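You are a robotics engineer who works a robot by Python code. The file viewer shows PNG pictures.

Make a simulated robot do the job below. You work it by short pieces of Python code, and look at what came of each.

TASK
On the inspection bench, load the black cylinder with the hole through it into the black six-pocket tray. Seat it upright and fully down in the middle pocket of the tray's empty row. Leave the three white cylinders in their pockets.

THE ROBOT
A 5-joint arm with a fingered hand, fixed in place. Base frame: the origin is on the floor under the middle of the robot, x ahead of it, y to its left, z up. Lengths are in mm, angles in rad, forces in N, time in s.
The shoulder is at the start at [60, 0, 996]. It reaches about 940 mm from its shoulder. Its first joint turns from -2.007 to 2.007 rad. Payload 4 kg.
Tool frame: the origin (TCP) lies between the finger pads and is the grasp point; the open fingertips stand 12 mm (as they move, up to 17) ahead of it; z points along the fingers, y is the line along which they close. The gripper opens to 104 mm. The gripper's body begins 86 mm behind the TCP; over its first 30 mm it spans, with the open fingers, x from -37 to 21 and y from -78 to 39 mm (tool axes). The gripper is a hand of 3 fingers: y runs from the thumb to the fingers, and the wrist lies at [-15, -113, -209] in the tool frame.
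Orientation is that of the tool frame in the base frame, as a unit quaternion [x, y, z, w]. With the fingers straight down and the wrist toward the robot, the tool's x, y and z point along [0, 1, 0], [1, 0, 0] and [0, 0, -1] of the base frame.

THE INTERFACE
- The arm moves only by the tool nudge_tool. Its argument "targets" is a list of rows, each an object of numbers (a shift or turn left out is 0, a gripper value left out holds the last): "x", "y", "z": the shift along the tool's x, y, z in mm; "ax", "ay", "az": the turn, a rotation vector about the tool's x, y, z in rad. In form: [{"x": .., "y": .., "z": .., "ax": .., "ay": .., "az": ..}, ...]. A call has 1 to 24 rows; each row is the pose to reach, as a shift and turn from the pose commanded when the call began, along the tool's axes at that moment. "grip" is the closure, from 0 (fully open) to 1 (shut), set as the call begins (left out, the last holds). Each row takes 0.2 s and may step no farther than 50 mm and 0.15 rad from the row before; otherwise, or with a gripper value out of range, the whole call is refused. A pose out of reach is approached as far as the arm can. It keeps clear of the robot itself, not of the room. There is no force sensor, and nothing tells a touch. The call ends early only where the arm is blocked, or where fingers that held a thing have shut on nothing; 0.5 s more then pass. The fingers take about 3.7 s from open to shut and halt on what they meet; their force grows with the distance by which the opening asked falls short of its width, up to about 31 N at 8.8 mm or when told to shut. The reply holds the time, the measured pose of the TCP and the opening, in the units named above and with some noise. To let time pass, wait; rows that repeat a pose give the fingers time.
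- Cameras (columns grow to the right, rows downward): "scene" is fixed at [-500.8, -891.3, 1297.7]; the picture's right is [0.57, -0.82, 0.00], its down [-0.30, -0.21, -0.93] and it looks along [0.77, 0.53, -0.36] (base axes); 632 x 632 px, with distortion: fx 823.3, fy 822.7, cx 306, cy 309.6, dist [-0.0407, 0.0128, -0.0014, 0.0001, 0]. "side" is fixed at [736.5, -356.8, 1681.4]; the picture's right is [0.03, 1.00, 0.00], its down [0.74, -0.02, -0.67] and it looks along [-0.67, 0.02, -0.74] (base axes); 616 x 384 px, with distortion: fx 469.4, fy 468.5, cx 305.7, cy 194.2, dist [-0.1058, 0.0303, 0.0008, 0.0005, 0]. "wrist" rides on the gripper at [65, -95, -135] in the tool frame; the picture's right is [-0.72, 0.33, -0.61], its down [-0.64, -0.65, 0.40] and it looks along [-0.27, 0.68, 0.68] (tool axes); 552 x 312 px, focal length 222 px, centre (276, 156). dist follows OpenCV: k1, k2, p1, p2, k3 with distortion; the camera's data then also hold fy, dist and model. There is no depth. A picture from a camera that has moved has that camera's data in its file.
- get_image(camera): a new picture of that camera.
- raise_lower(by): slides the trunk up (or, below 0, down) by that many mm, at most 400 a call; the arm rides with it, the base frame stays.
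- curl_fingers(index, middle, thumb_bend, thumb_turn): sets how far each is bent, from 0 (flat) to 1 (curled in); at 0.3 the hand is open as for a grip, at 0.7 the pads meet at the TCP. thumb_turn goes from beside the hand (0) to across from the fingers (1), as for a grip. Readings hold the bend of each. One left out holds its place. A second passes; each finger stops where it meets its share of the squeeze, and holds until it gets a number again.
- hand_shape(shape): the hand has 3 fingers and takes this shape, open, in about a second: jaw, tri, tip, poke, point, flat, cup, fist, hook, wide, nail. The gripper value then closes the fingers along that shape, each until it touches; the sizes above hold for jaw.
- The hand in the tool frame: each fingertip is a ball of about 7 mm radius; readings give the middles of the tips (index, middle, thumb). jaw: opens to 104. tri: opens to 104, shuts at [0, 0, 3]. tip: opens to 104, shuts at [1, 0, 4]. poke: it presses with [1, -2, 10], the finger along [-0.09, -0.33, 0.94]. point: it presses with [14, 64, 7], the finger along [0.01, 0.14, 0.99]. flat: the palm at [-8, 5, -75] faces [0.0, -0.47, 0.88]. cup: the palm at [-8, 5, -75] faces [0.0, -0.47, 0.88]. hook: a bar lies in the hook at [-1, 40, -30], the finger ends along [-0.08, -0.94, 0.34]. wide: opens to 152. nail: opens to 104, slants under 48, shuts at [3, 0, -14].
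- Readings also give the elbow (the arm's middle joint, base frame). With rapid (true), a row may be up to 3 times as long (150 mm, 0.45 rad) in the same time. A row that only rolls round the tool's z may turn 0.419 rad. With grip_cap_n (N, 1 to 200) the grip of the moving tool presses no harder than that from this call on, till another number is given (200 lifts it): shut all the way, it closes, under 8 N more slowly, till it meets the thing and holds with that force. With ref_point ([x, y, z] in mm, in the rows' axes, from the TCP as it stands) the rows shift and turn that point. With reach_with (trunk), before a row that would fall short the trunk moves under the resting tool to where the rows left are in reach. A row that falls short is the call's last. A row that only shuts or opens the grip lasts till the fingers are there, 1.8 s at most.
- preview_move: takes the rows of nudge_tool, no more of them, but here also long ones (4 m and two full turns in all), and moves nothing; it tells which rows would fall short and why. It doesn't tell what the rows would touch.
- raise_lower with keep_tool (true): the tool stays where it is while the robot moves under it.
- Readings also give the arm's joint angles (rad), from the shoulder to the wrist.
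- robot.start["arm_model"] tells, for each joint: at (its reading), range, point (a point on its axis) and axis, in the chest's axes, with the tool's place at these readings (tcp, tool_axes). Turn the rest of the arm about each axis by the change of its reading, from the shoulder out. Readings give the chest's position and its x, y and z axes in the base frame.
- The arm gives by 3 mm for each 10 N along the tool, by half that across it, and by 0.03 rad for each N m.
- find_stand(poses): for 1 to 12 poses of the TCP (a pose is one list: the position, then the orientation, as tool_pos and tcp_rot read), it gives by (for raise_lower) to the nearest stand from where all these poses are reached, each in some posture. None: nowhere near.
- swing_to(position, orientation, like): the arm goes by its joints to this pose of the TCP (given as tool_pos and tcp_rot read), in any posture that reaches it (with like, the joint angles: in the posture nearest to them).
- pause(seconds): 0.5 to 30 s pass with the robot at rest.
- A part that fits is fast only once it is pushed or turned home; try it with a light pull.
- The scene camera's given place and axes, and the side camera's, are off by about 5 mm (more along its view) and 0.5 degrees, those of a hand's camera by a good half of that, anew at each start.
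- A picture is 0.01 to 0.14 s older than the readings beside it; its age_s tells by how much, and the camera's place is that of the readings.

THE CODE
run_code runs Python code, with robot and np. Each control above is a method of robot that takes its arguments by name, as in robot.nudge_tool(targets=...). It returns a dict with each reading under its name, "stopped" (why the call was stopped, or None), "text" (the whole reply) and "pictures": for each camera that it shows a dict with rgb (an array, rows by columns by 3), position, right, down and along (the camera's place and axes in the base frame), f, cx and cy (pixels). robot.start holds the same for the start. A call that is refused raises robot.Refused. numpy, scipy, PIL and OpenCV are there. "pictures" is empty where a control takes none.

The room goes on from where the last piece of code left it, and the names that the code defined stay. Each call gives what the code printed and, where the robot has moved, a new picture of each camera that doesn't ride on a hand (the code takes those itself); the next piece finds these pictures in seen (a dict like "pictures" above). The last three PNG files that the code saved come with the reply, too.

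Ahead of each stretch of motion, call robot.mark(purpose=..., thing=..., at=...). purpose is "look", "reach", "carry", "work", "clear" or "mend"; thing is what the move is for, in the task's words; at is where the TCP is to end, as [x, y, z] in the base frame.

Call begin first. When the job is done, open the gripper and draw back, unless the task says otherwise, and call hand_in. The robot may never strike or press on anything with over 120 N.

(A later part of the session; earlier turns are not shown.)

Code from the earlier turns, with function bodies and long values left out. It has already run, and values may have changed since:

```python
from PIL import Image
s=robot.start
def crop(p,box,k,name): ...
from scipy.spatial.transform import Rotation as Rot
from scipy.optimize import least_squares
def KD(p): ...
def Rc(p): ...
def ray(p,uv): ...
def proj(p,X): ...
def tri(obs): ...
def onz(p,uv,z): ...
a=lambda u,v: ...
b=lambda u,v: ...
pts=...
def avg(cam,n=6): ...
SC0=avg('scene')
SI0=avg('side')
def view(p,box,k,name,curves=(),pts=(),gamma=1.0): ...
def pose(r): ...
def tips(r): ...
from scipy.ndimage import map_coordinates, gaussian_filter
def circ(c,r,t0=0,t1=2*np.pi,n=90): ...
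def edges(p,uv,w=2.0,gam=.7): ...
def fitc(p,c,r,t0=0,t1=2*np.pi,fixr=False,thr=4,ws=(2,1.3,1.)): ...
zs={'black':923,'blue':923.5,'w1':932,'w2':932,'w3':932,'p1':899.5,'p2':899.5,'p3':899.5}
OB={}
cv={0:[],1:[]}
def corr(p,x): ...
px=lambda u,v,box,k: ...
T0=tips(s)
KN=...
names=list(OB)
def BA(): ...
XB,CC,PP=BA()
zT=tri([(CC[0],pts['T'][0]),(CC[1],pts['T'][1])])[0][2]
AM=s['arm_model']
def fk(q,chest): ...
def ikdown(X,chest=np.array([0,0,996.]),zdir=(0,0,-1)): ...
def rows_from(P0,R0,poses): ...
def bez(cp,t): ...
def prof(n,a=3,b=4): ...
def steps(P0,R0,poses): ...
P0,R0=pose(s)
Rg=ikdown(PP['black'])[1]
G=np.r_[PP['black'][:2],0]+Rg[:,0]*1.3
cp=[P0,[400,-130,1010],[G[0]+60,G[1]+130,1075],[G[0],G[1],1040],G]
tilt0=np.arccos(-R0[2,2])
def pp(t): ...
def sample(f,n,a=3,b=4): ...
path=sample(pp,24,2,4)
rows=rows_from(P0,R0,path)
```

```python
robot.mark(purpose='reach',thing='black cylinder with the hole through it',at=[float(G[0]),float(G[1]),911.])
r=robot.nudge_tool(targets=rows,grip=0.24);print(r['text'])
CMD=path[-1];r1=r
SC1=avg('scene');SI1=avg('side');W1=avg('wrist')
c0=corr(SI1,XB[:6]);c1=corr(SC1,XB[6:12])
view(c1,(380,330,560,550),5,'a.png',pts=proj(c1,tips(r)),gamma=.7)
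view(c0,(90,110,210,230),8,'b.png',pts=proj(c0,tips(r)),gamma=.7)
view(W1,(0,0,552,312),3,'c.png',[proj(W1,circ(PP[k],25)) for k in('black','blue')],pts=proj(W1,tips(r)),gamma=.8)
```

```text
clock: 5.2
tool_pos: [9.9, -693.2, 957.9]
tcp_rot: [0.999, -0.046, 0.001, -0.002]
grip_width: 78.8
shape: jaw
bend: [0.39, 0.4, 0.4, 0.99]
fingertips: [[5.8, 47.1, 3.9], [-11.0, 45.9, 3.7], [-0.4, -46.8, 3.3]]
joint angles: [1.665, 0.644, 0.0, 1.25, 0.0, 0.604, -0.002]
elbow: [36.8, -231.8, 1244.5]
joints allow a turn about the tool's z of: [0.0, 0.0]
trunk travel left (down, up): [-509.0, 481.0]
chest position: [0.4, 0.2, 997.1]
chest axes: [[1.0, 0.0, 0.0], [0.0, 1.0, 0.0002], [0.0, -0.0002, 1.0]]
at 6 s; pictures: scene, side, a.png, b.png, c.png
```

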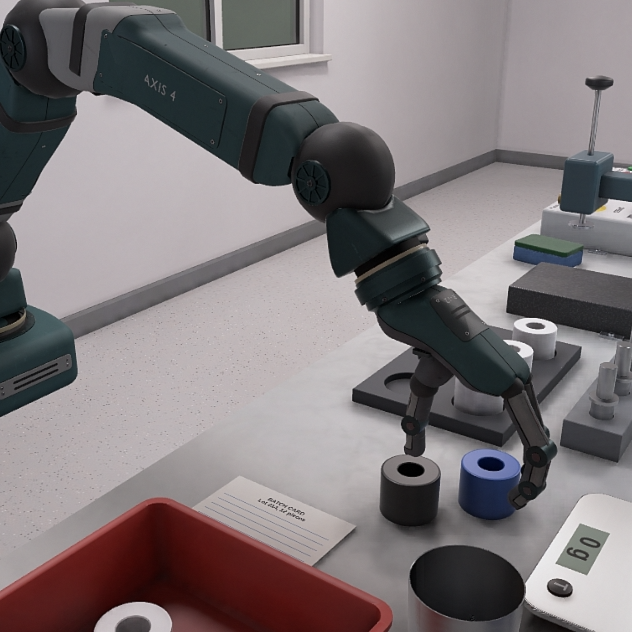

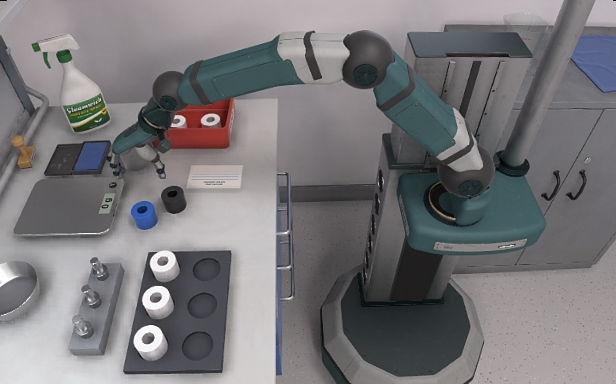

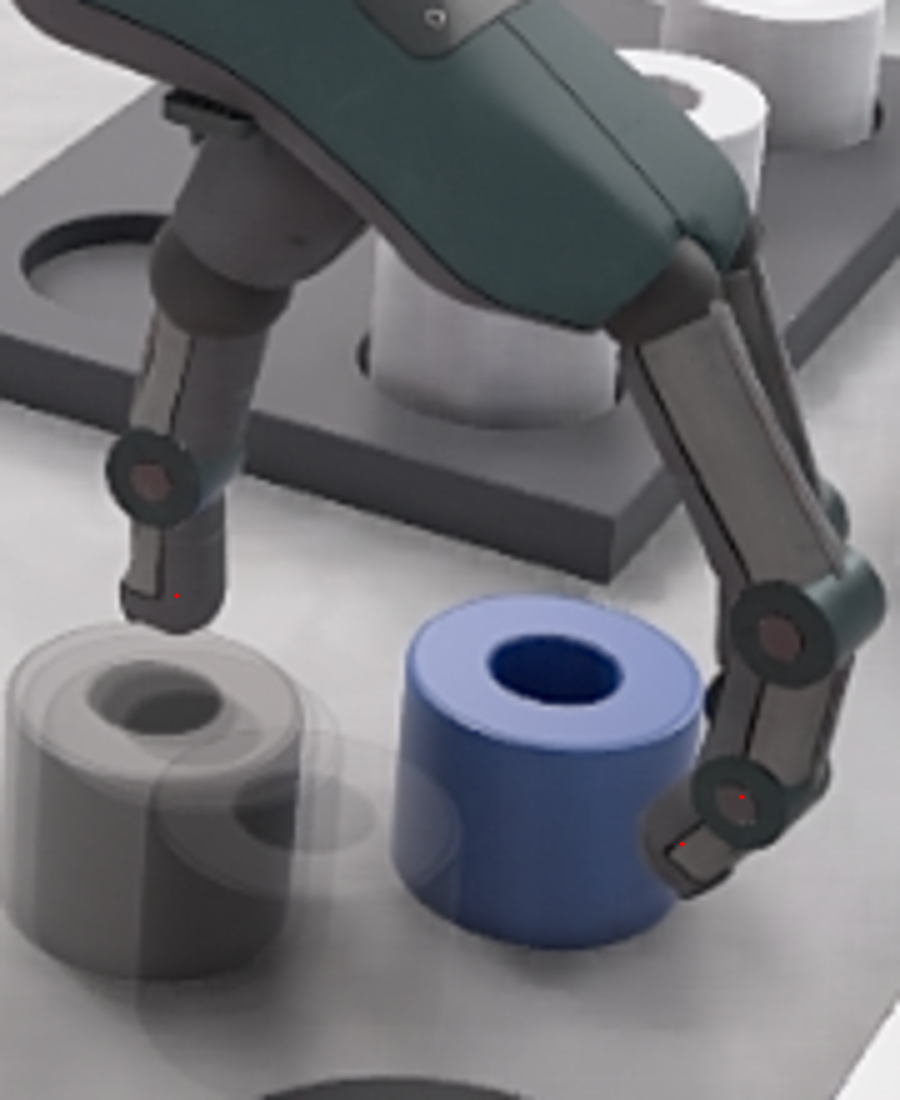

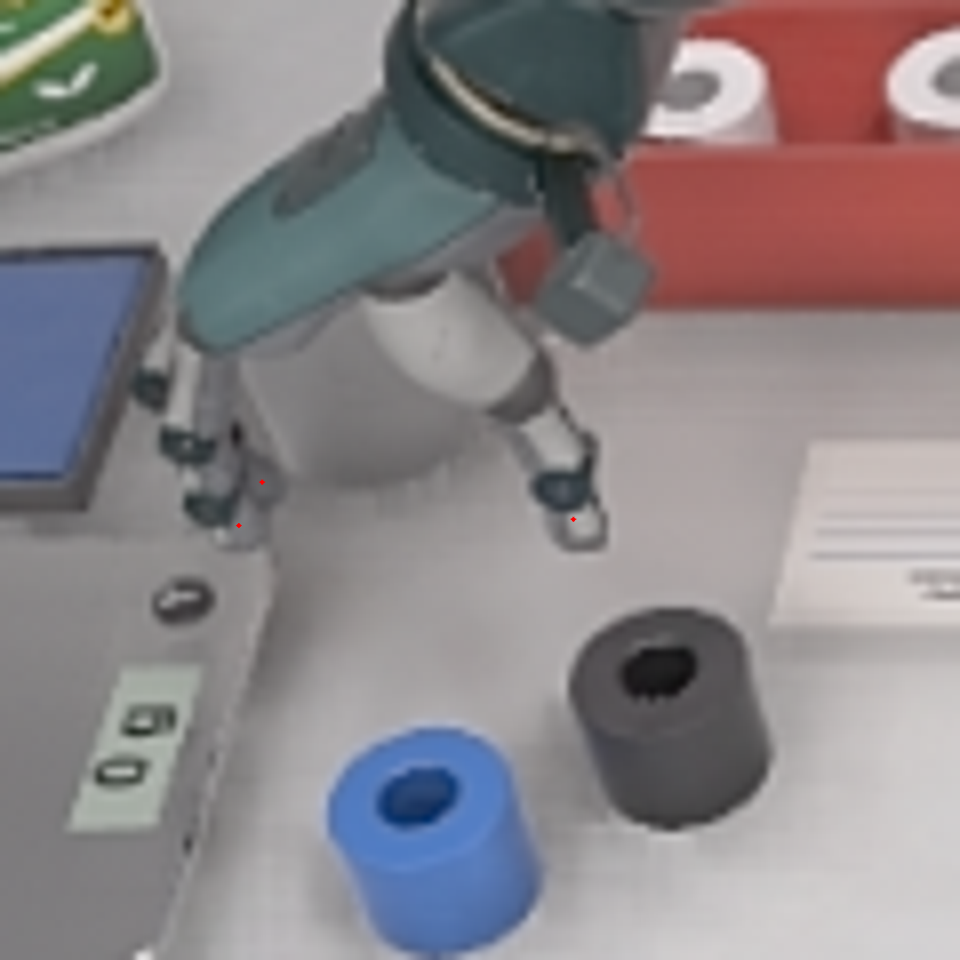

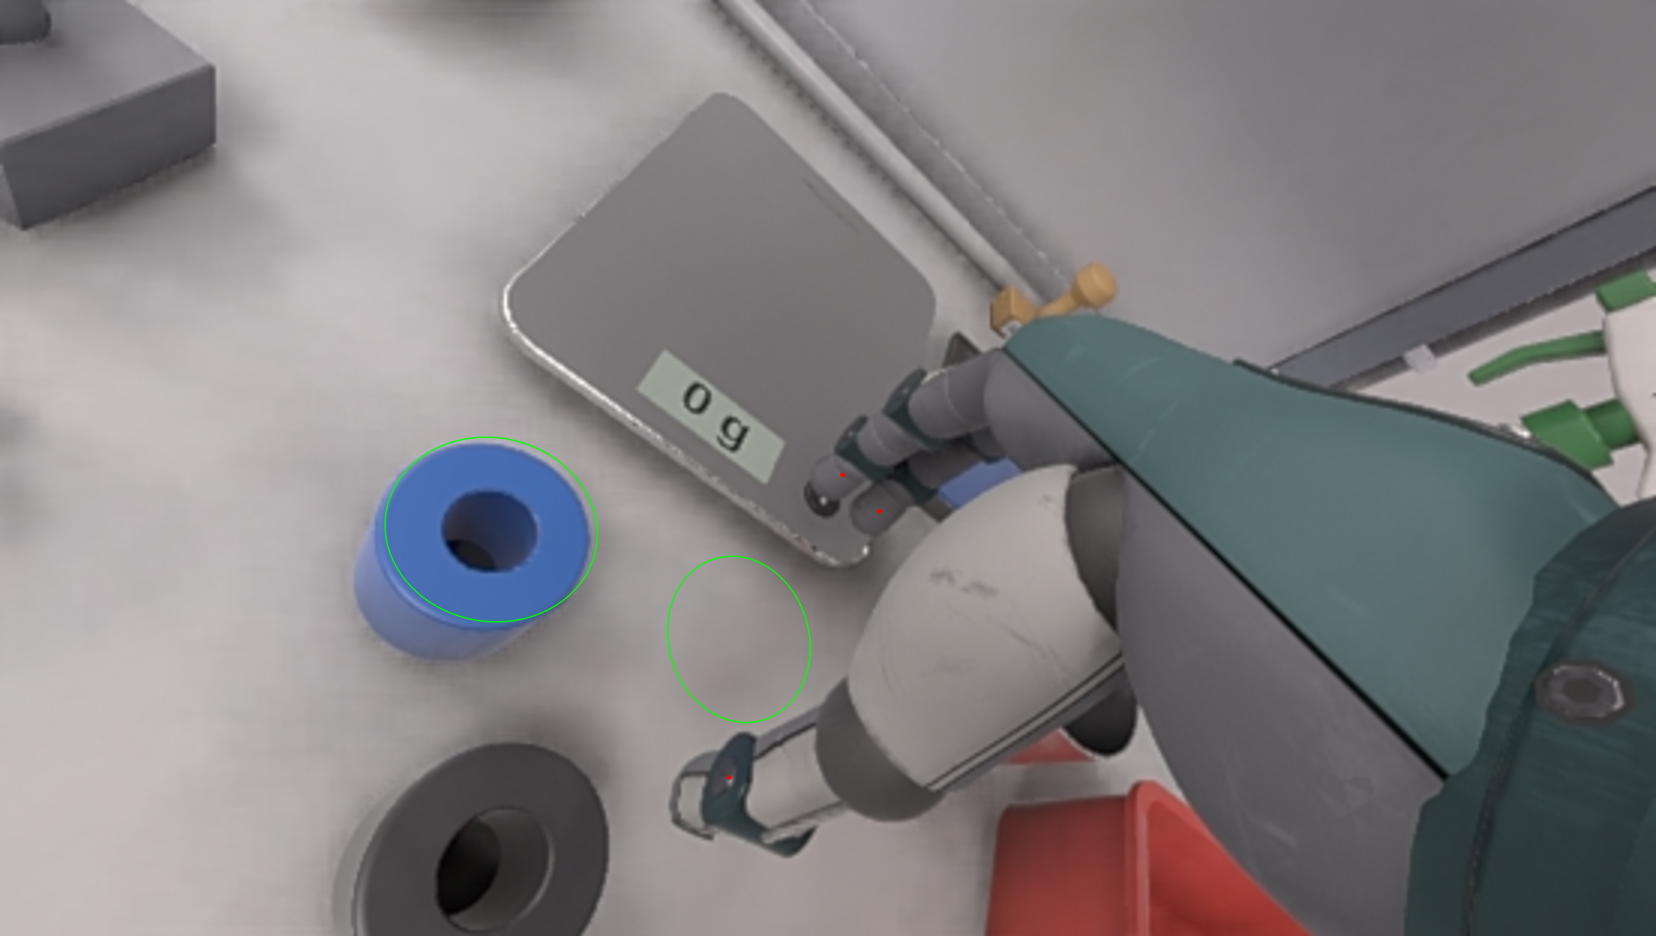

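```python
def cams(n=4):
    return corr(avg('side',n),XB[:6]),corr(avg('scene',n),XB[6:12]),avg('wrist',n)
def meas(cs,X0,fixr=False):
    obs=[]
    for p in cs:
        c,rr,sd,n=fitc(p,X0,25,ws=(3,2,1.3,1));c2,r2,sd2,n2=fitc(p,c,10.7);print('  ',c.round(1),round(rr,2),round(sd,2),c2.round(1),round(r2,2),round(sd2,2))
        obs.append((p,proj(p,(c+c2)/2)[0]))
    return obs
for i in range(2):
    c0,c1,W=cams()
    X0,_=tri([(c0,px(659,672,(90,110),8)),(c1,(410.5,469.5))])
    ob=meas((c0,c1),X0);print(tri(ob))
B2=tri(ob)[0]
cw=[]
for nm,uv,X in(('blue',(490/3,531/3),PP['blue']),('black',(494/3,868/3),B2)):
    c,rr,sd,n=fitc(W,onz(W,uv,919.2),10.7,ws=(3,2,1.3,1));print(nm,'hole',c.round(1),rr,sd,n);cw.append(proj(W,circ(c,rr)))
    t=(0,2*np.pi) if nm=='blue' else (2.6,6.8)
    c,rr,sd,n=fitc(W,c,25,*t,ws=(3,2,1.3,1));print(nm,c.round(1),rr,sd,n,'vs',X.round(1));cw.append(proj(W,circ(c,rr,*t)))
view(W,(90,120,330,312),5,'c.png',cw,gamma=.7)
view(c1,(360,330,560,550),5,'a.png',[proj(c1,circ(B2,25))],pts=proj(c1,tips(r)),gamma=.7)
```

```text
[  37.1 -627.4  917. ] 25.0 0.24 [  36.5 -627.4  917. ] 10.26 0.18
   [  38.8 -631.5  917. ] 24.85 0.34 [  39.2 -631.4  917. ] 11.18 0.22
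(array([  38.01088367, -629.36980501,  917.16186551]), [np.float64(2.278586220375231), np.float64(2.2785862203751712)])
   [  37.1 -627.4  917. ] 25.01 0.23 [  36.5 -627.4  917. ] 10.27 0.18
   [  38.8 -631.5  917. ] 24.84 0.34 [  39.2 -631.4  917. ] 11.18 0.22
(array([  38.01194242, -629.38462506,  917.16468858]), [np.float64(2.2725574557592845), np.float64(2.2725574557591606)])
blue hole [  83.  -682.4  919.2] 11.032827130775436 0.22946652705839893 90
blue [  82.7 -682.4  919.2] 24.72670533707272 0.2983336350238192 86 vs [  82.  -685.1  919.2]
black hole [  41.2 -619.3  919.2] 11.006429566870011 0.2337272436815464 83
black [  41.2 -619.2  919.2] 24.76285029029751 0.11181005867159889 84 vs [  38.  -629.4  917.2]
at 6 s; pictures: c.png, a.png
```

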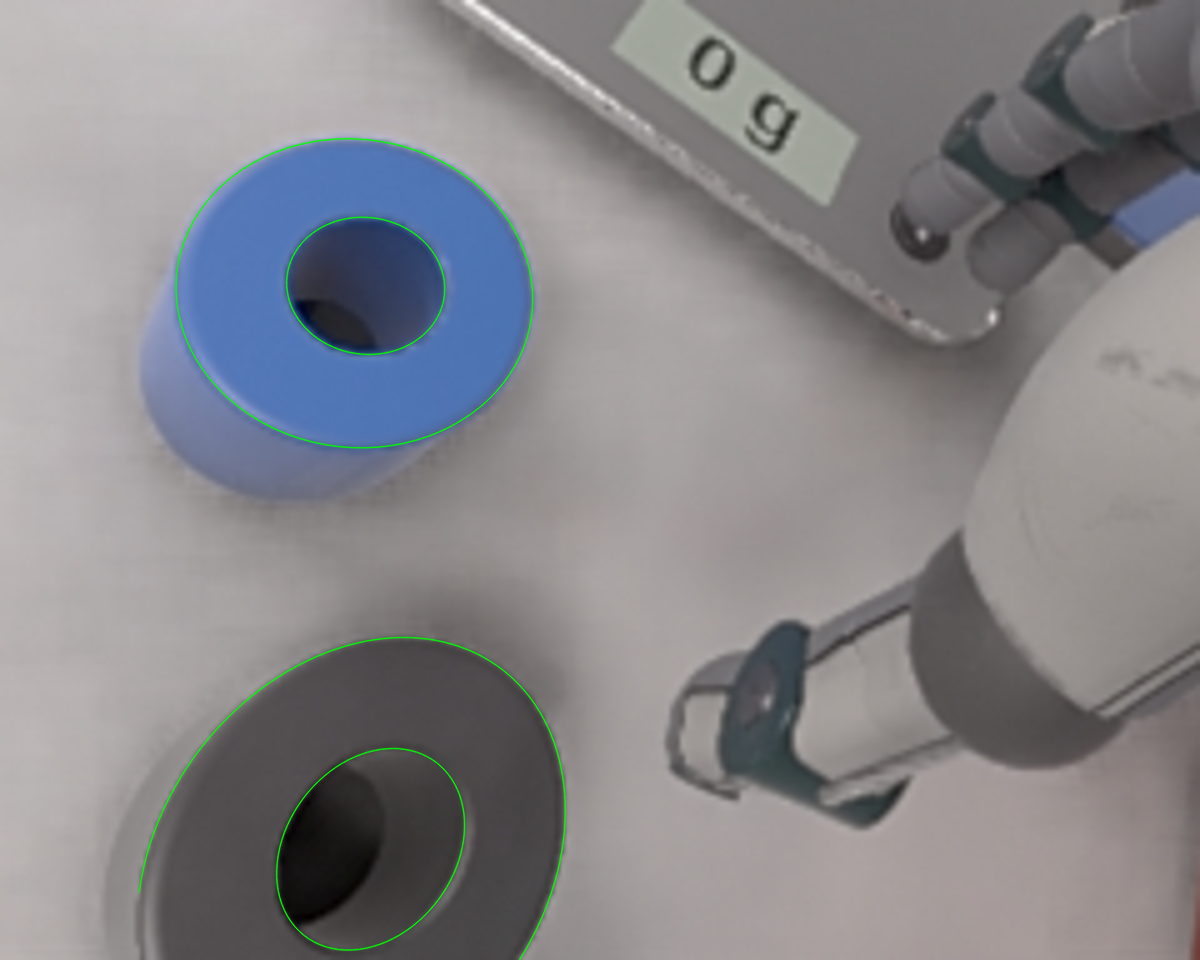

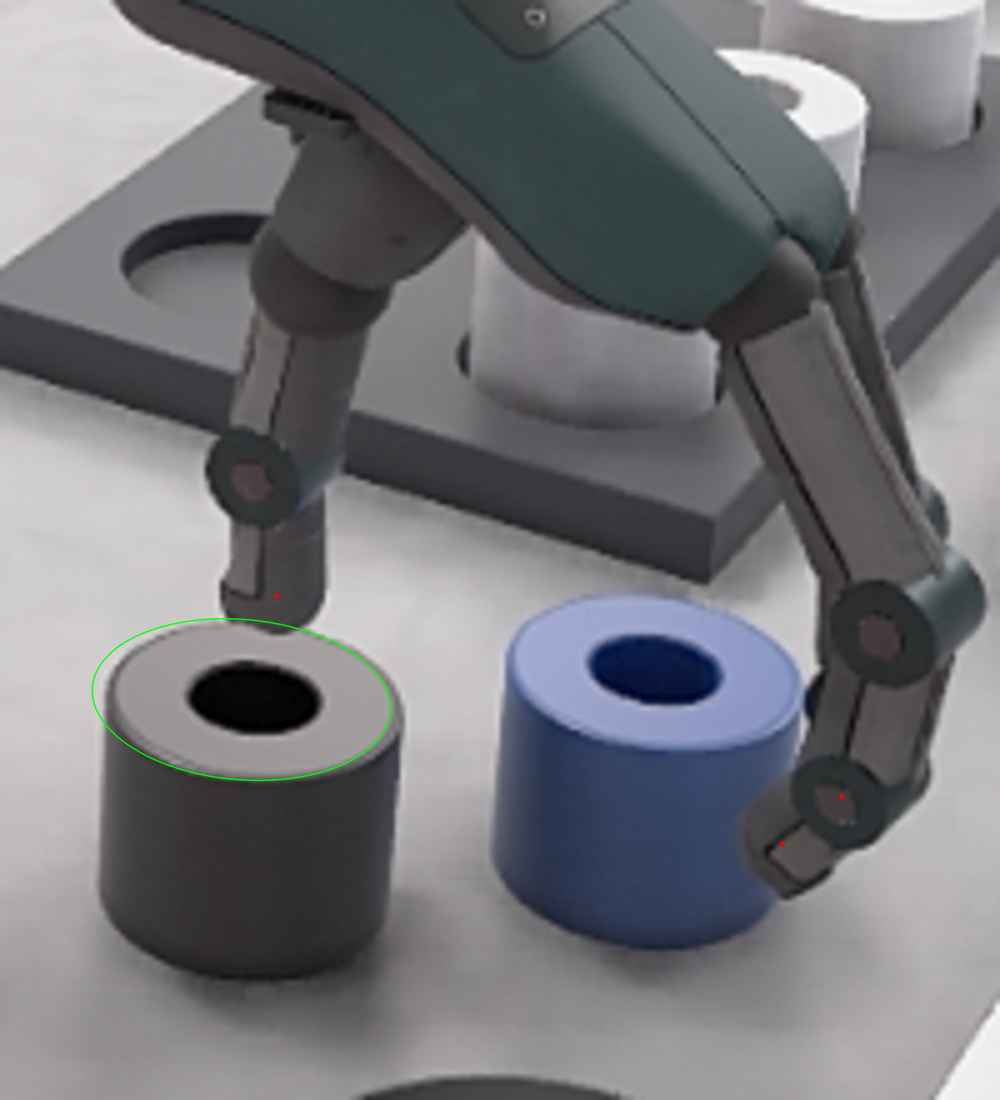

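```python
for nm in('blue','w3'):
    print(nm,PP[nm]);ob=meas((c0,c1),PP[nm]);print(tri(ob),[o[1] for o in ob],OB[nm])
for p,q in((c0,CC[0]),(c1,CC[1])):
    print([np.round(p[k]-q[k],4) for k in('position','right','down','along')])
print('black');ob=meas((c0,c1),np.r_[B2[:2],919.2]);print([o[1] for o in ob])
Image.fromarray((np.abs(c0['fl']-SI0['fl'])*4).clip(0,255).astype(np.uint8)).resize((1232,768)).save('a.png')
Image.fromarray((np.abs(c1['fl']-SC0['fl'])*4).clip(0,255).astype(np.uint8)).save('b.png')
view(c0,(120,170,200,240),12,'c.png',[proj(c0,circ(B2,25)),proj(c0,circ(PP['blue'],25))],gamma=.7)
```

```text
blue [  82.00237206 -685.05989438  919.17109418]
   [  82.4 -684.8  919.2] 25.02 0.2 [  81.7 -685.2  919.2] 10.64 0.11
   [  81.9 -685.1  919.2] 24.7 0.33 [  82.3 -685.1  919.2] 11.13 0.12
(array([  82.07429839, -685.04050582,  919.15095103]), [np.float64(0.02716929371126601), np.float64(0.02716929371087942)]) [array([141.84120935, 209.25348218]), array([490.48132964, 463.57376214])] [array([141.8496302 , 209.18303477]), array([490.4558798 , 463.57844048])]
w3 [ 381.13892141 -615.06208274  927.17316535]
   [ 381.1 -615.   927.2] 25.08 0.17 [ 381.2 -615.   927.2] 10.69 0.09
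   [ 381.2 -615.1  927.2] 24.76 0.17 [ 381.  -615.1  927.2] 10.59 0.16
(array([ 381.13038259, -615.05108381,  927.14018768]), [np.float64(0.037471588777068736), np.float64(0.03747158877678156)]) [array([147.68027675, 337.88094419]), array([535.08892064, 325.40317379])] [array([147.68315911, 337.886771  ]), array([535.09229623, 325.39578662])]
[array([0., 0., 0.]), array([0., 0., 0.]), array([0., 0., 0.]), array([0., 0., 0.])]
[array([0., 0., 0.]), array([-0., -0., -0.]), array([ 0., -0., -0.]), array([-0.,  0., -0.])]
black
   [  39.2 -626.6  919.2] 24.91 0.24 [  38.5 -626.6  919.2] 10.23 0.18
   [  35.7 -633.   919.2] 24.69 0.33 [  36.1 -632.9  919.2] 11.11 0.22
[array([171.84519253, 193.57669937]), array([410.38029471, 469.24868682])]
at 6 s; pictures: a.png, b.png, c.png
```

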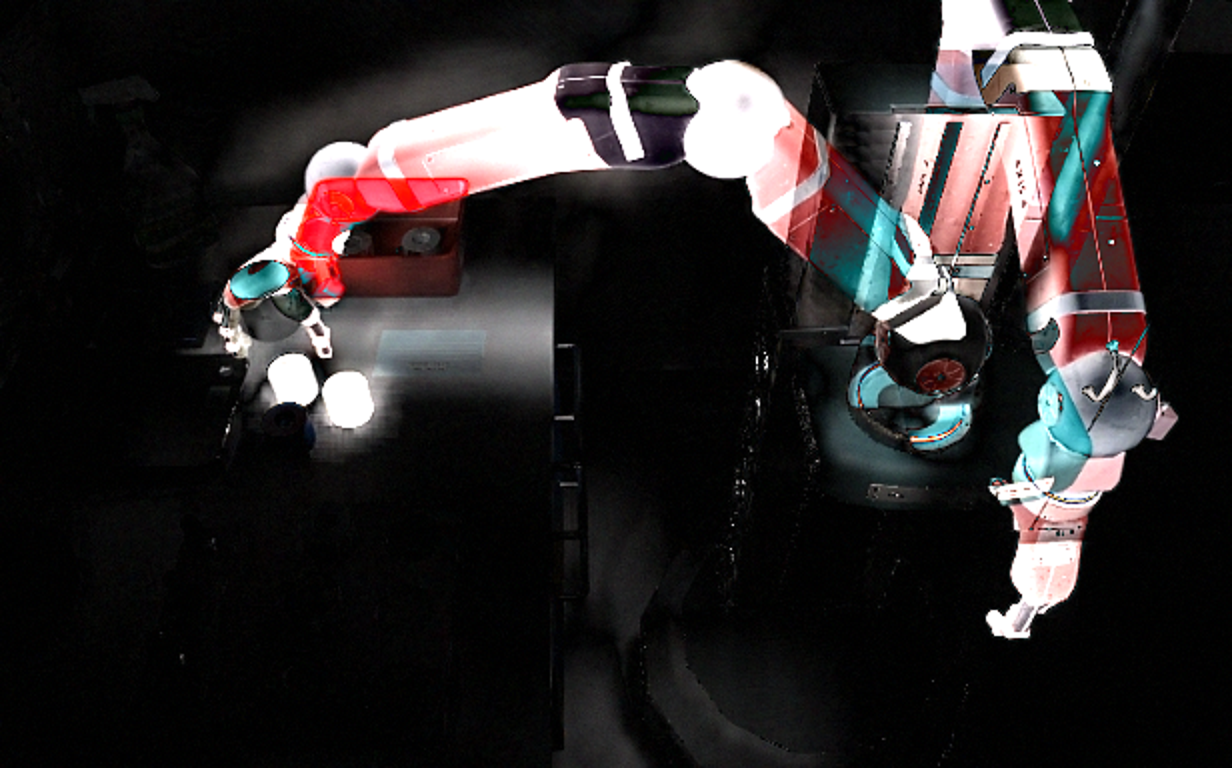

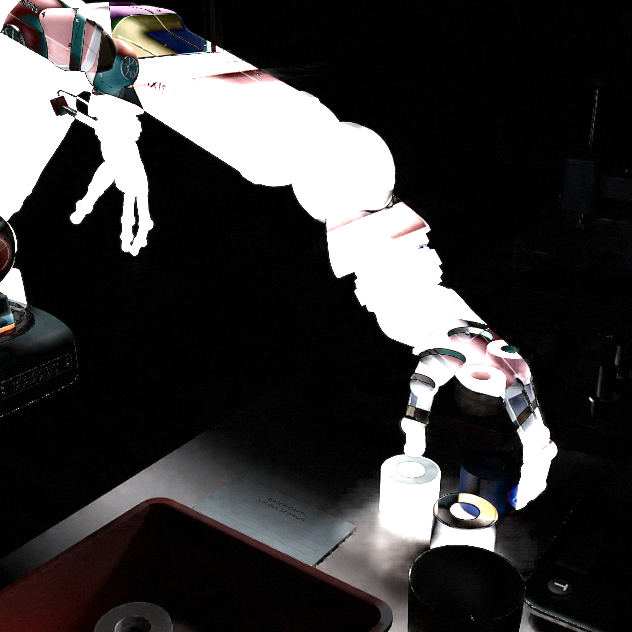

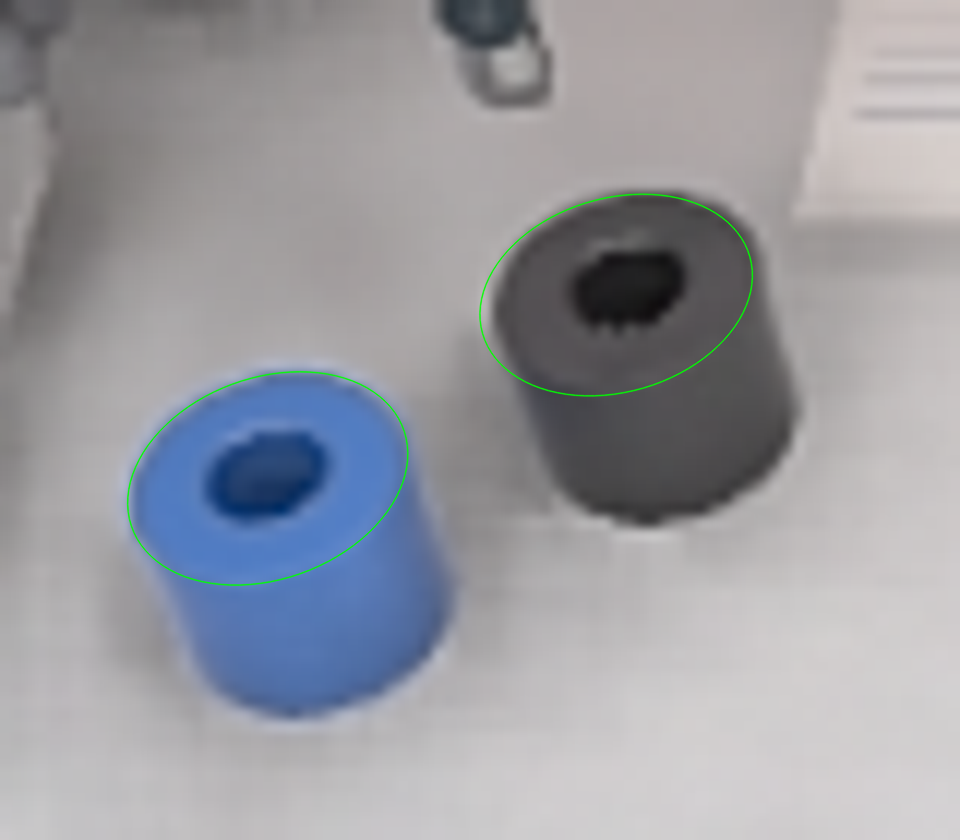

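```python
r=robot.pause(seconds=0.7);print(r['text'])
c0,c1,W=cams()
print(c0['age_s'],c1['age_s'],W['age_s'])
view(c0,(120,150,260,270),8,'c.png',[proj(c0,circ(B2,25))],gamma=.7)
view(c1,(300,330,560,550),4,'a.png',[proj(c1,circ(B2,25))],gamma=.7)
view(W,(0,0,552,312),2,'b.png')
```

```text
clock: 6.3
tool_pos: [10.0, -693.1, 958.2]
tcp_rot: [0.999, -0.046, 0.0, -0.001]
grip_width: 78.8
shape: jaw
bend: [0.39, 0.4, 0.4, 0.99]
fingertips: [[5.8, 47.1, 3.9], [-11.0, 45.9, 3.7], [-0.4, -46.8, 3.3]]
joint angles: [1.665, 0.644, 0.0, 1.251, 0.0, 0.604, -0.002]
elbow: [36.8, -231.8, 1244.5]
trunk travel left (down, up): [-509.0, 481.0]
chest position: [0.4, 0.3, 997.1]
chest axes: [[1.0, 0.0, 0.0], [0.0, 1.0, 0.0001], [0.0, -0.0001, 1.0]]
0.101 0.067 0.049
at 6 s; pictures: scene, side, c.png, a.png, b.png
```

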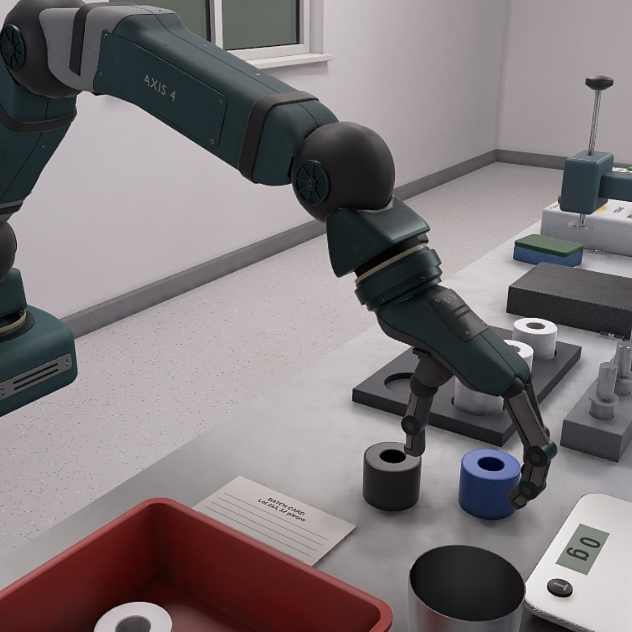

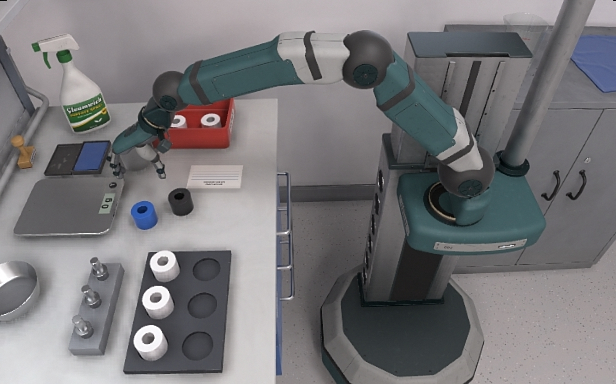

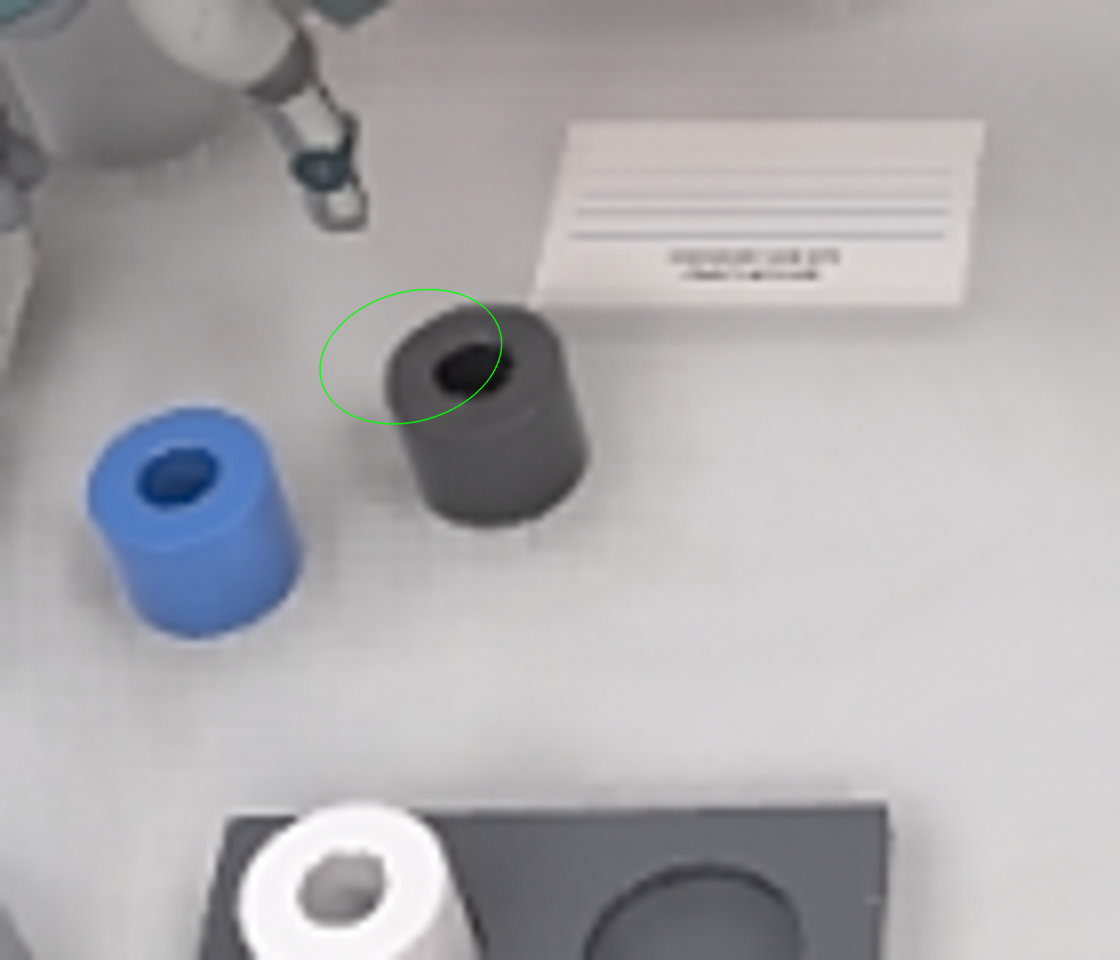

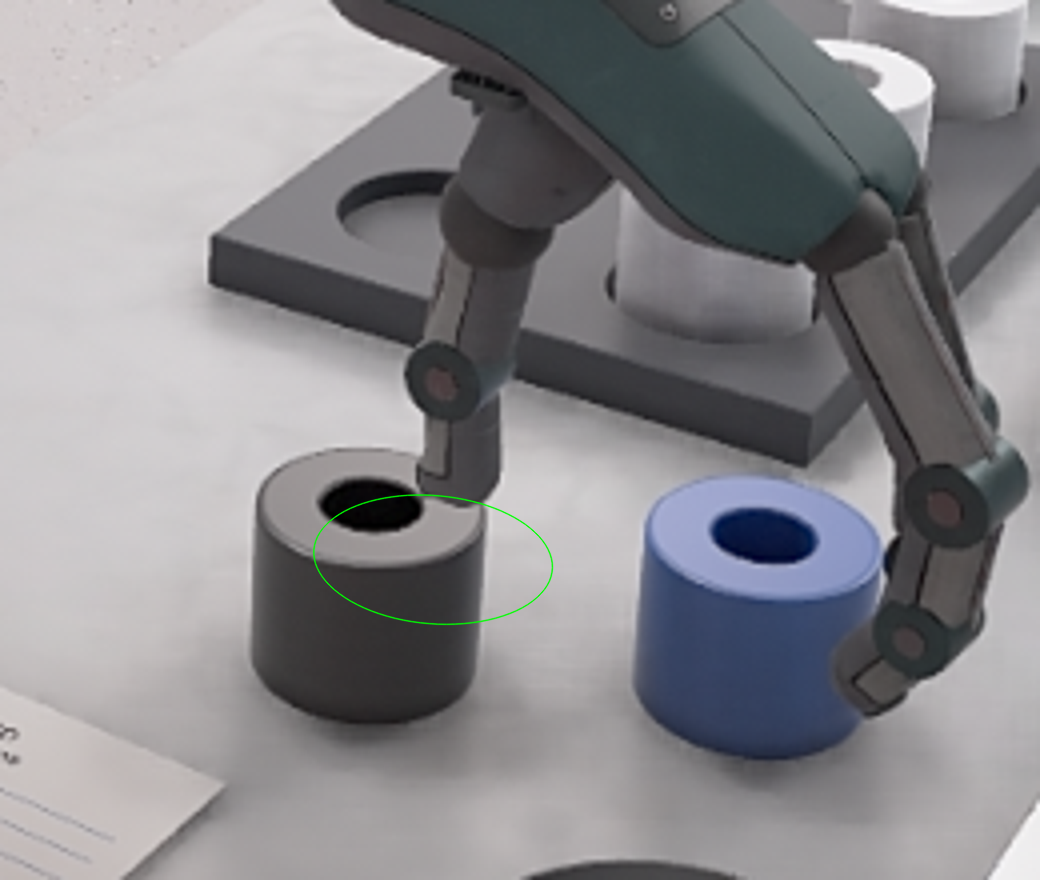

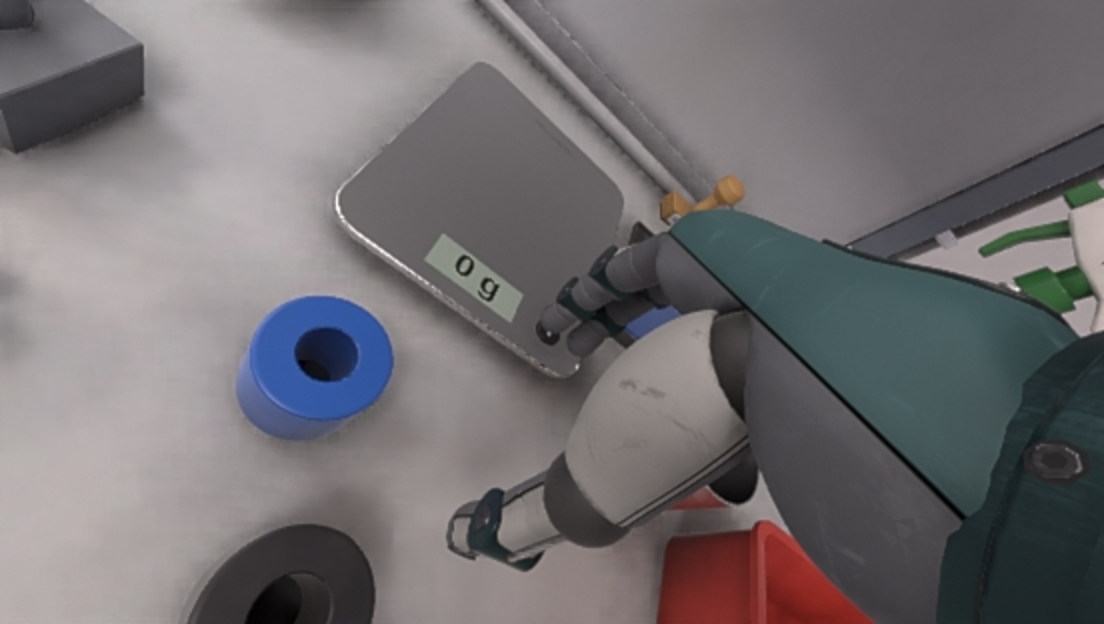

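```python
X0,_=tri([(c0,px(474,370,(120,150),8)),(c1,px(371,504,(300,330),4))])
X0[2]=919.2
ob=meas((c0,c1),X0);print(tri(ob));B2=tri(ob)[0]
c,rr,sd,n=fitc(W,B2+[.8,2.7,0],25,3.3,5.6,fixr=True,ws=(3,2,1.3,1));print('wrist',c,rr,sd,n)
cb,rr,sd,n=fitc(W,PP['blue']+[.8,2.7,0],25);print('wrist blue',cb,rr,sd,n)
view(W,(90,120,330,312),5,'c.png',[proj(W,circ(c,25,3.3,5.6))],pts=proj(W,tips(r)),gamma=.7)
# fingertip balls in the fixed cameras
def ball(p,X,rad=7):
    d=X-p['position'];d/=np.linalg.norm(d);u=np.cross(d,[0,0,1.]);u/=np.linalg.norm(u);v=np.cross(d,u);t=np.linspace(0,2*np.pi,40)[:,None]
    return proj(p,X+rad*(np.cos(t)*u+np.sin(t)*v))
view(c1,(390,400,560,520),8,'a.png',[ball(c1,X) for X in tips(r)],gamma=.6)
view(c0,(100,140,180,190),14,'b.png',[ball(c0,X) for X in tips(r)],gamma=.8)
print(tips(r),CMD[0])
```

```text
[  46.4 -609.8  919.2] 24.99 0.22 [  46.1 -610.   919.2] 10.31 0.16
   [  45.7 -610.2  919.2] 24.67 0.32 [  46.1 -610.2  919.2] 11.02 0.25
(array([  46.1133581 , -610.01732873,  919.04251213]), [np.float64(0.0388946060977009), np.float64(0.038894606097531835)])
wrist [  46.49345369 -606.85410637  919.04251213] 25 0.16303431130783458 89
wrist blue [  82.61762708 -682.31361325  919.17109418] 24.78651991412645 0.3124626210678722 86
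[[  11.44746    -740.52581435  954.20537957]
 [  -5.1711926  -737.78742188  954.4093219 ]
 [  13.90278307 -646.45477634  954.99353876]] [   8.58400592 -695.21551761  958.        ]
at 6 s; pictures: c.png, a.png, b.png
```

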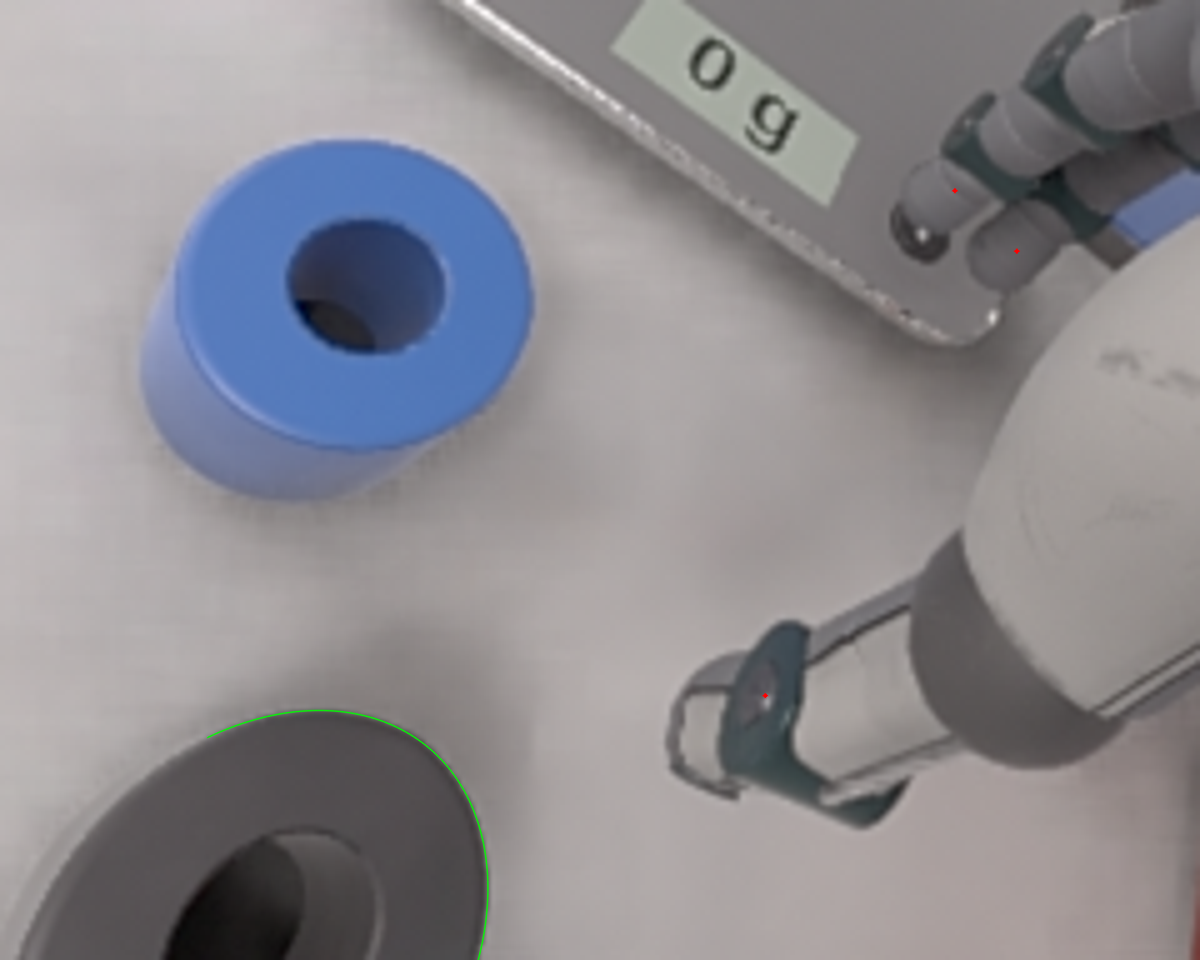

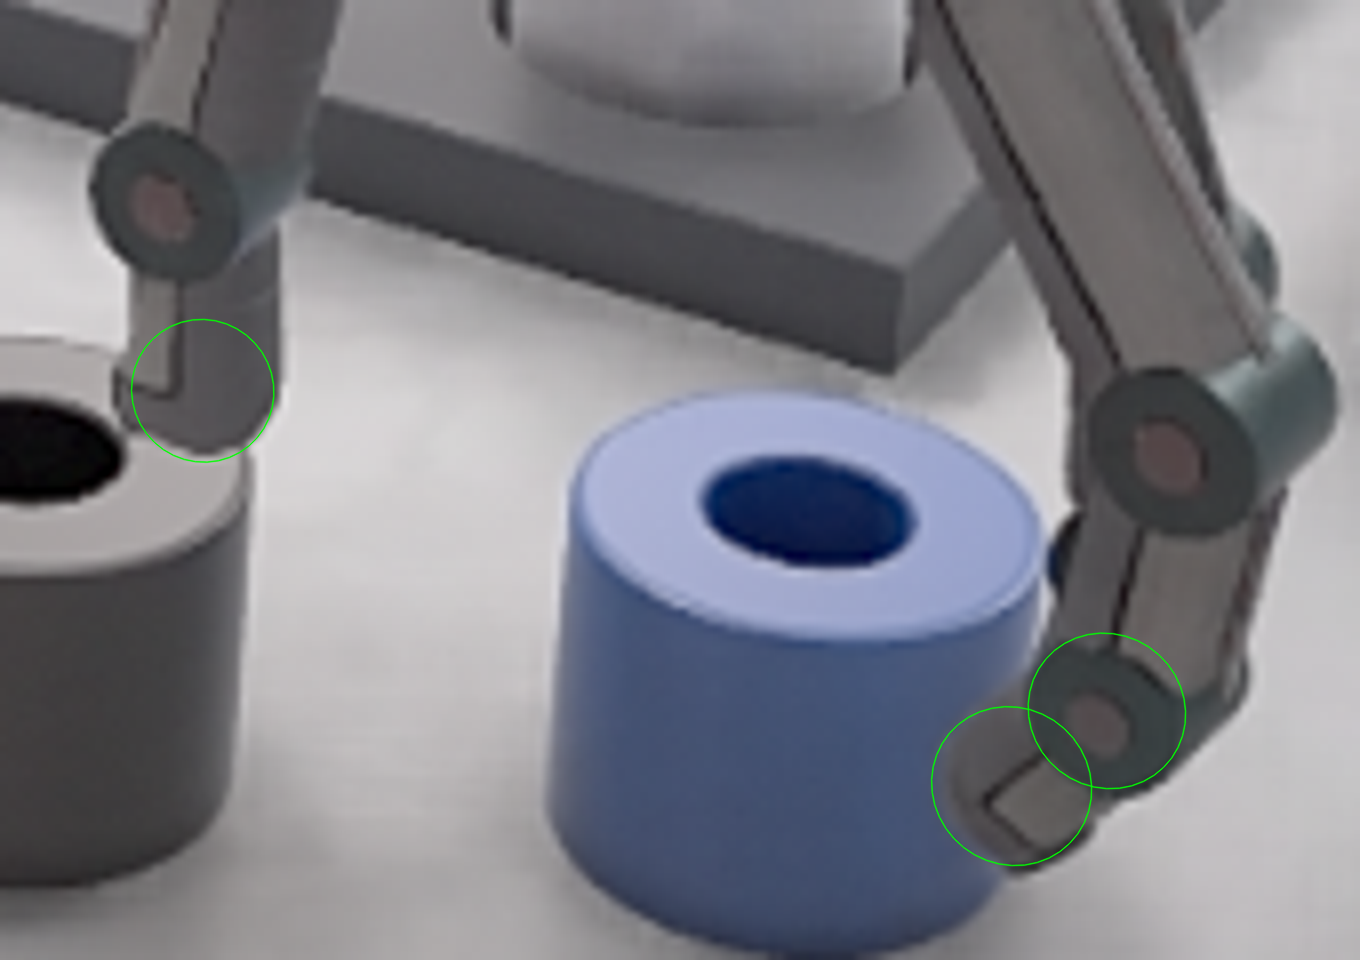

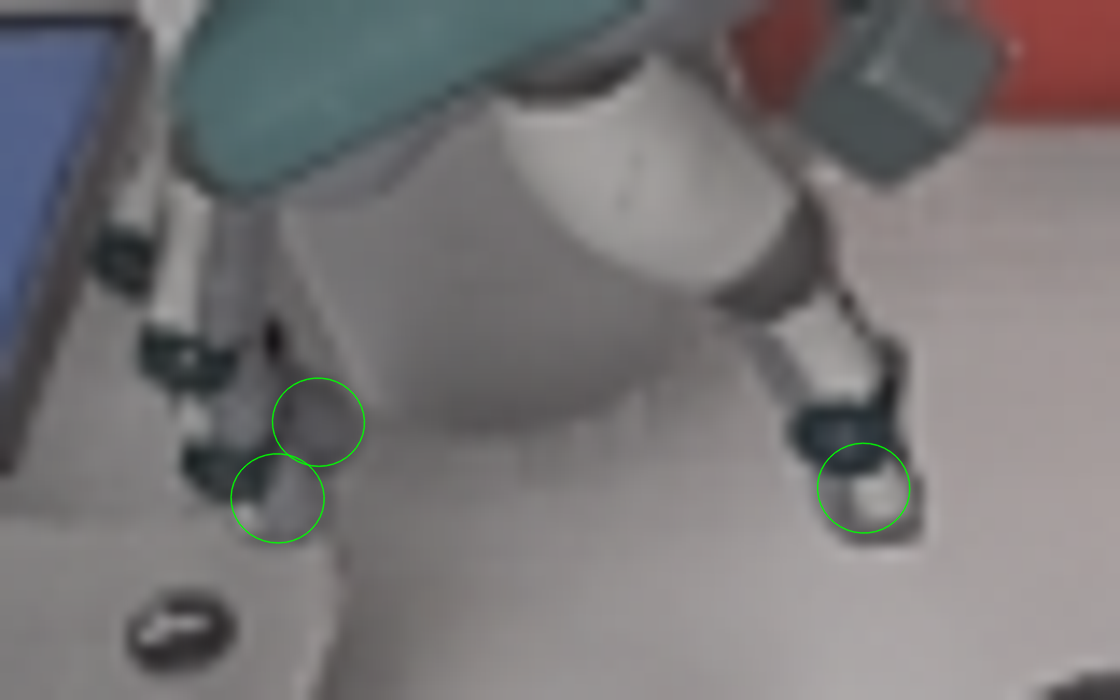

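```python
P,R=pose(r)
view(W,(255,105,345,190),12,'a.png',gamma=.55)
view(c0,(102,148,132,184),30,'b.png',gamma=.6)
view(SC0,(110,205,160,260),20,'c.png',gamma=.55)
print(P,R)
```

```text
[  10.  -693.1  958.2] [[ 9.95768499e-01 -9.18971561e-02  9.19891453e-05]
 [-9.18971561e-02 -9.95766500e-01  1.99776426e-03]
 [-9.19891453e-05 -1.99776426e-03 -9.99998000e-01]]
at 6 s; pictures: a.png, b.png, c.png
```

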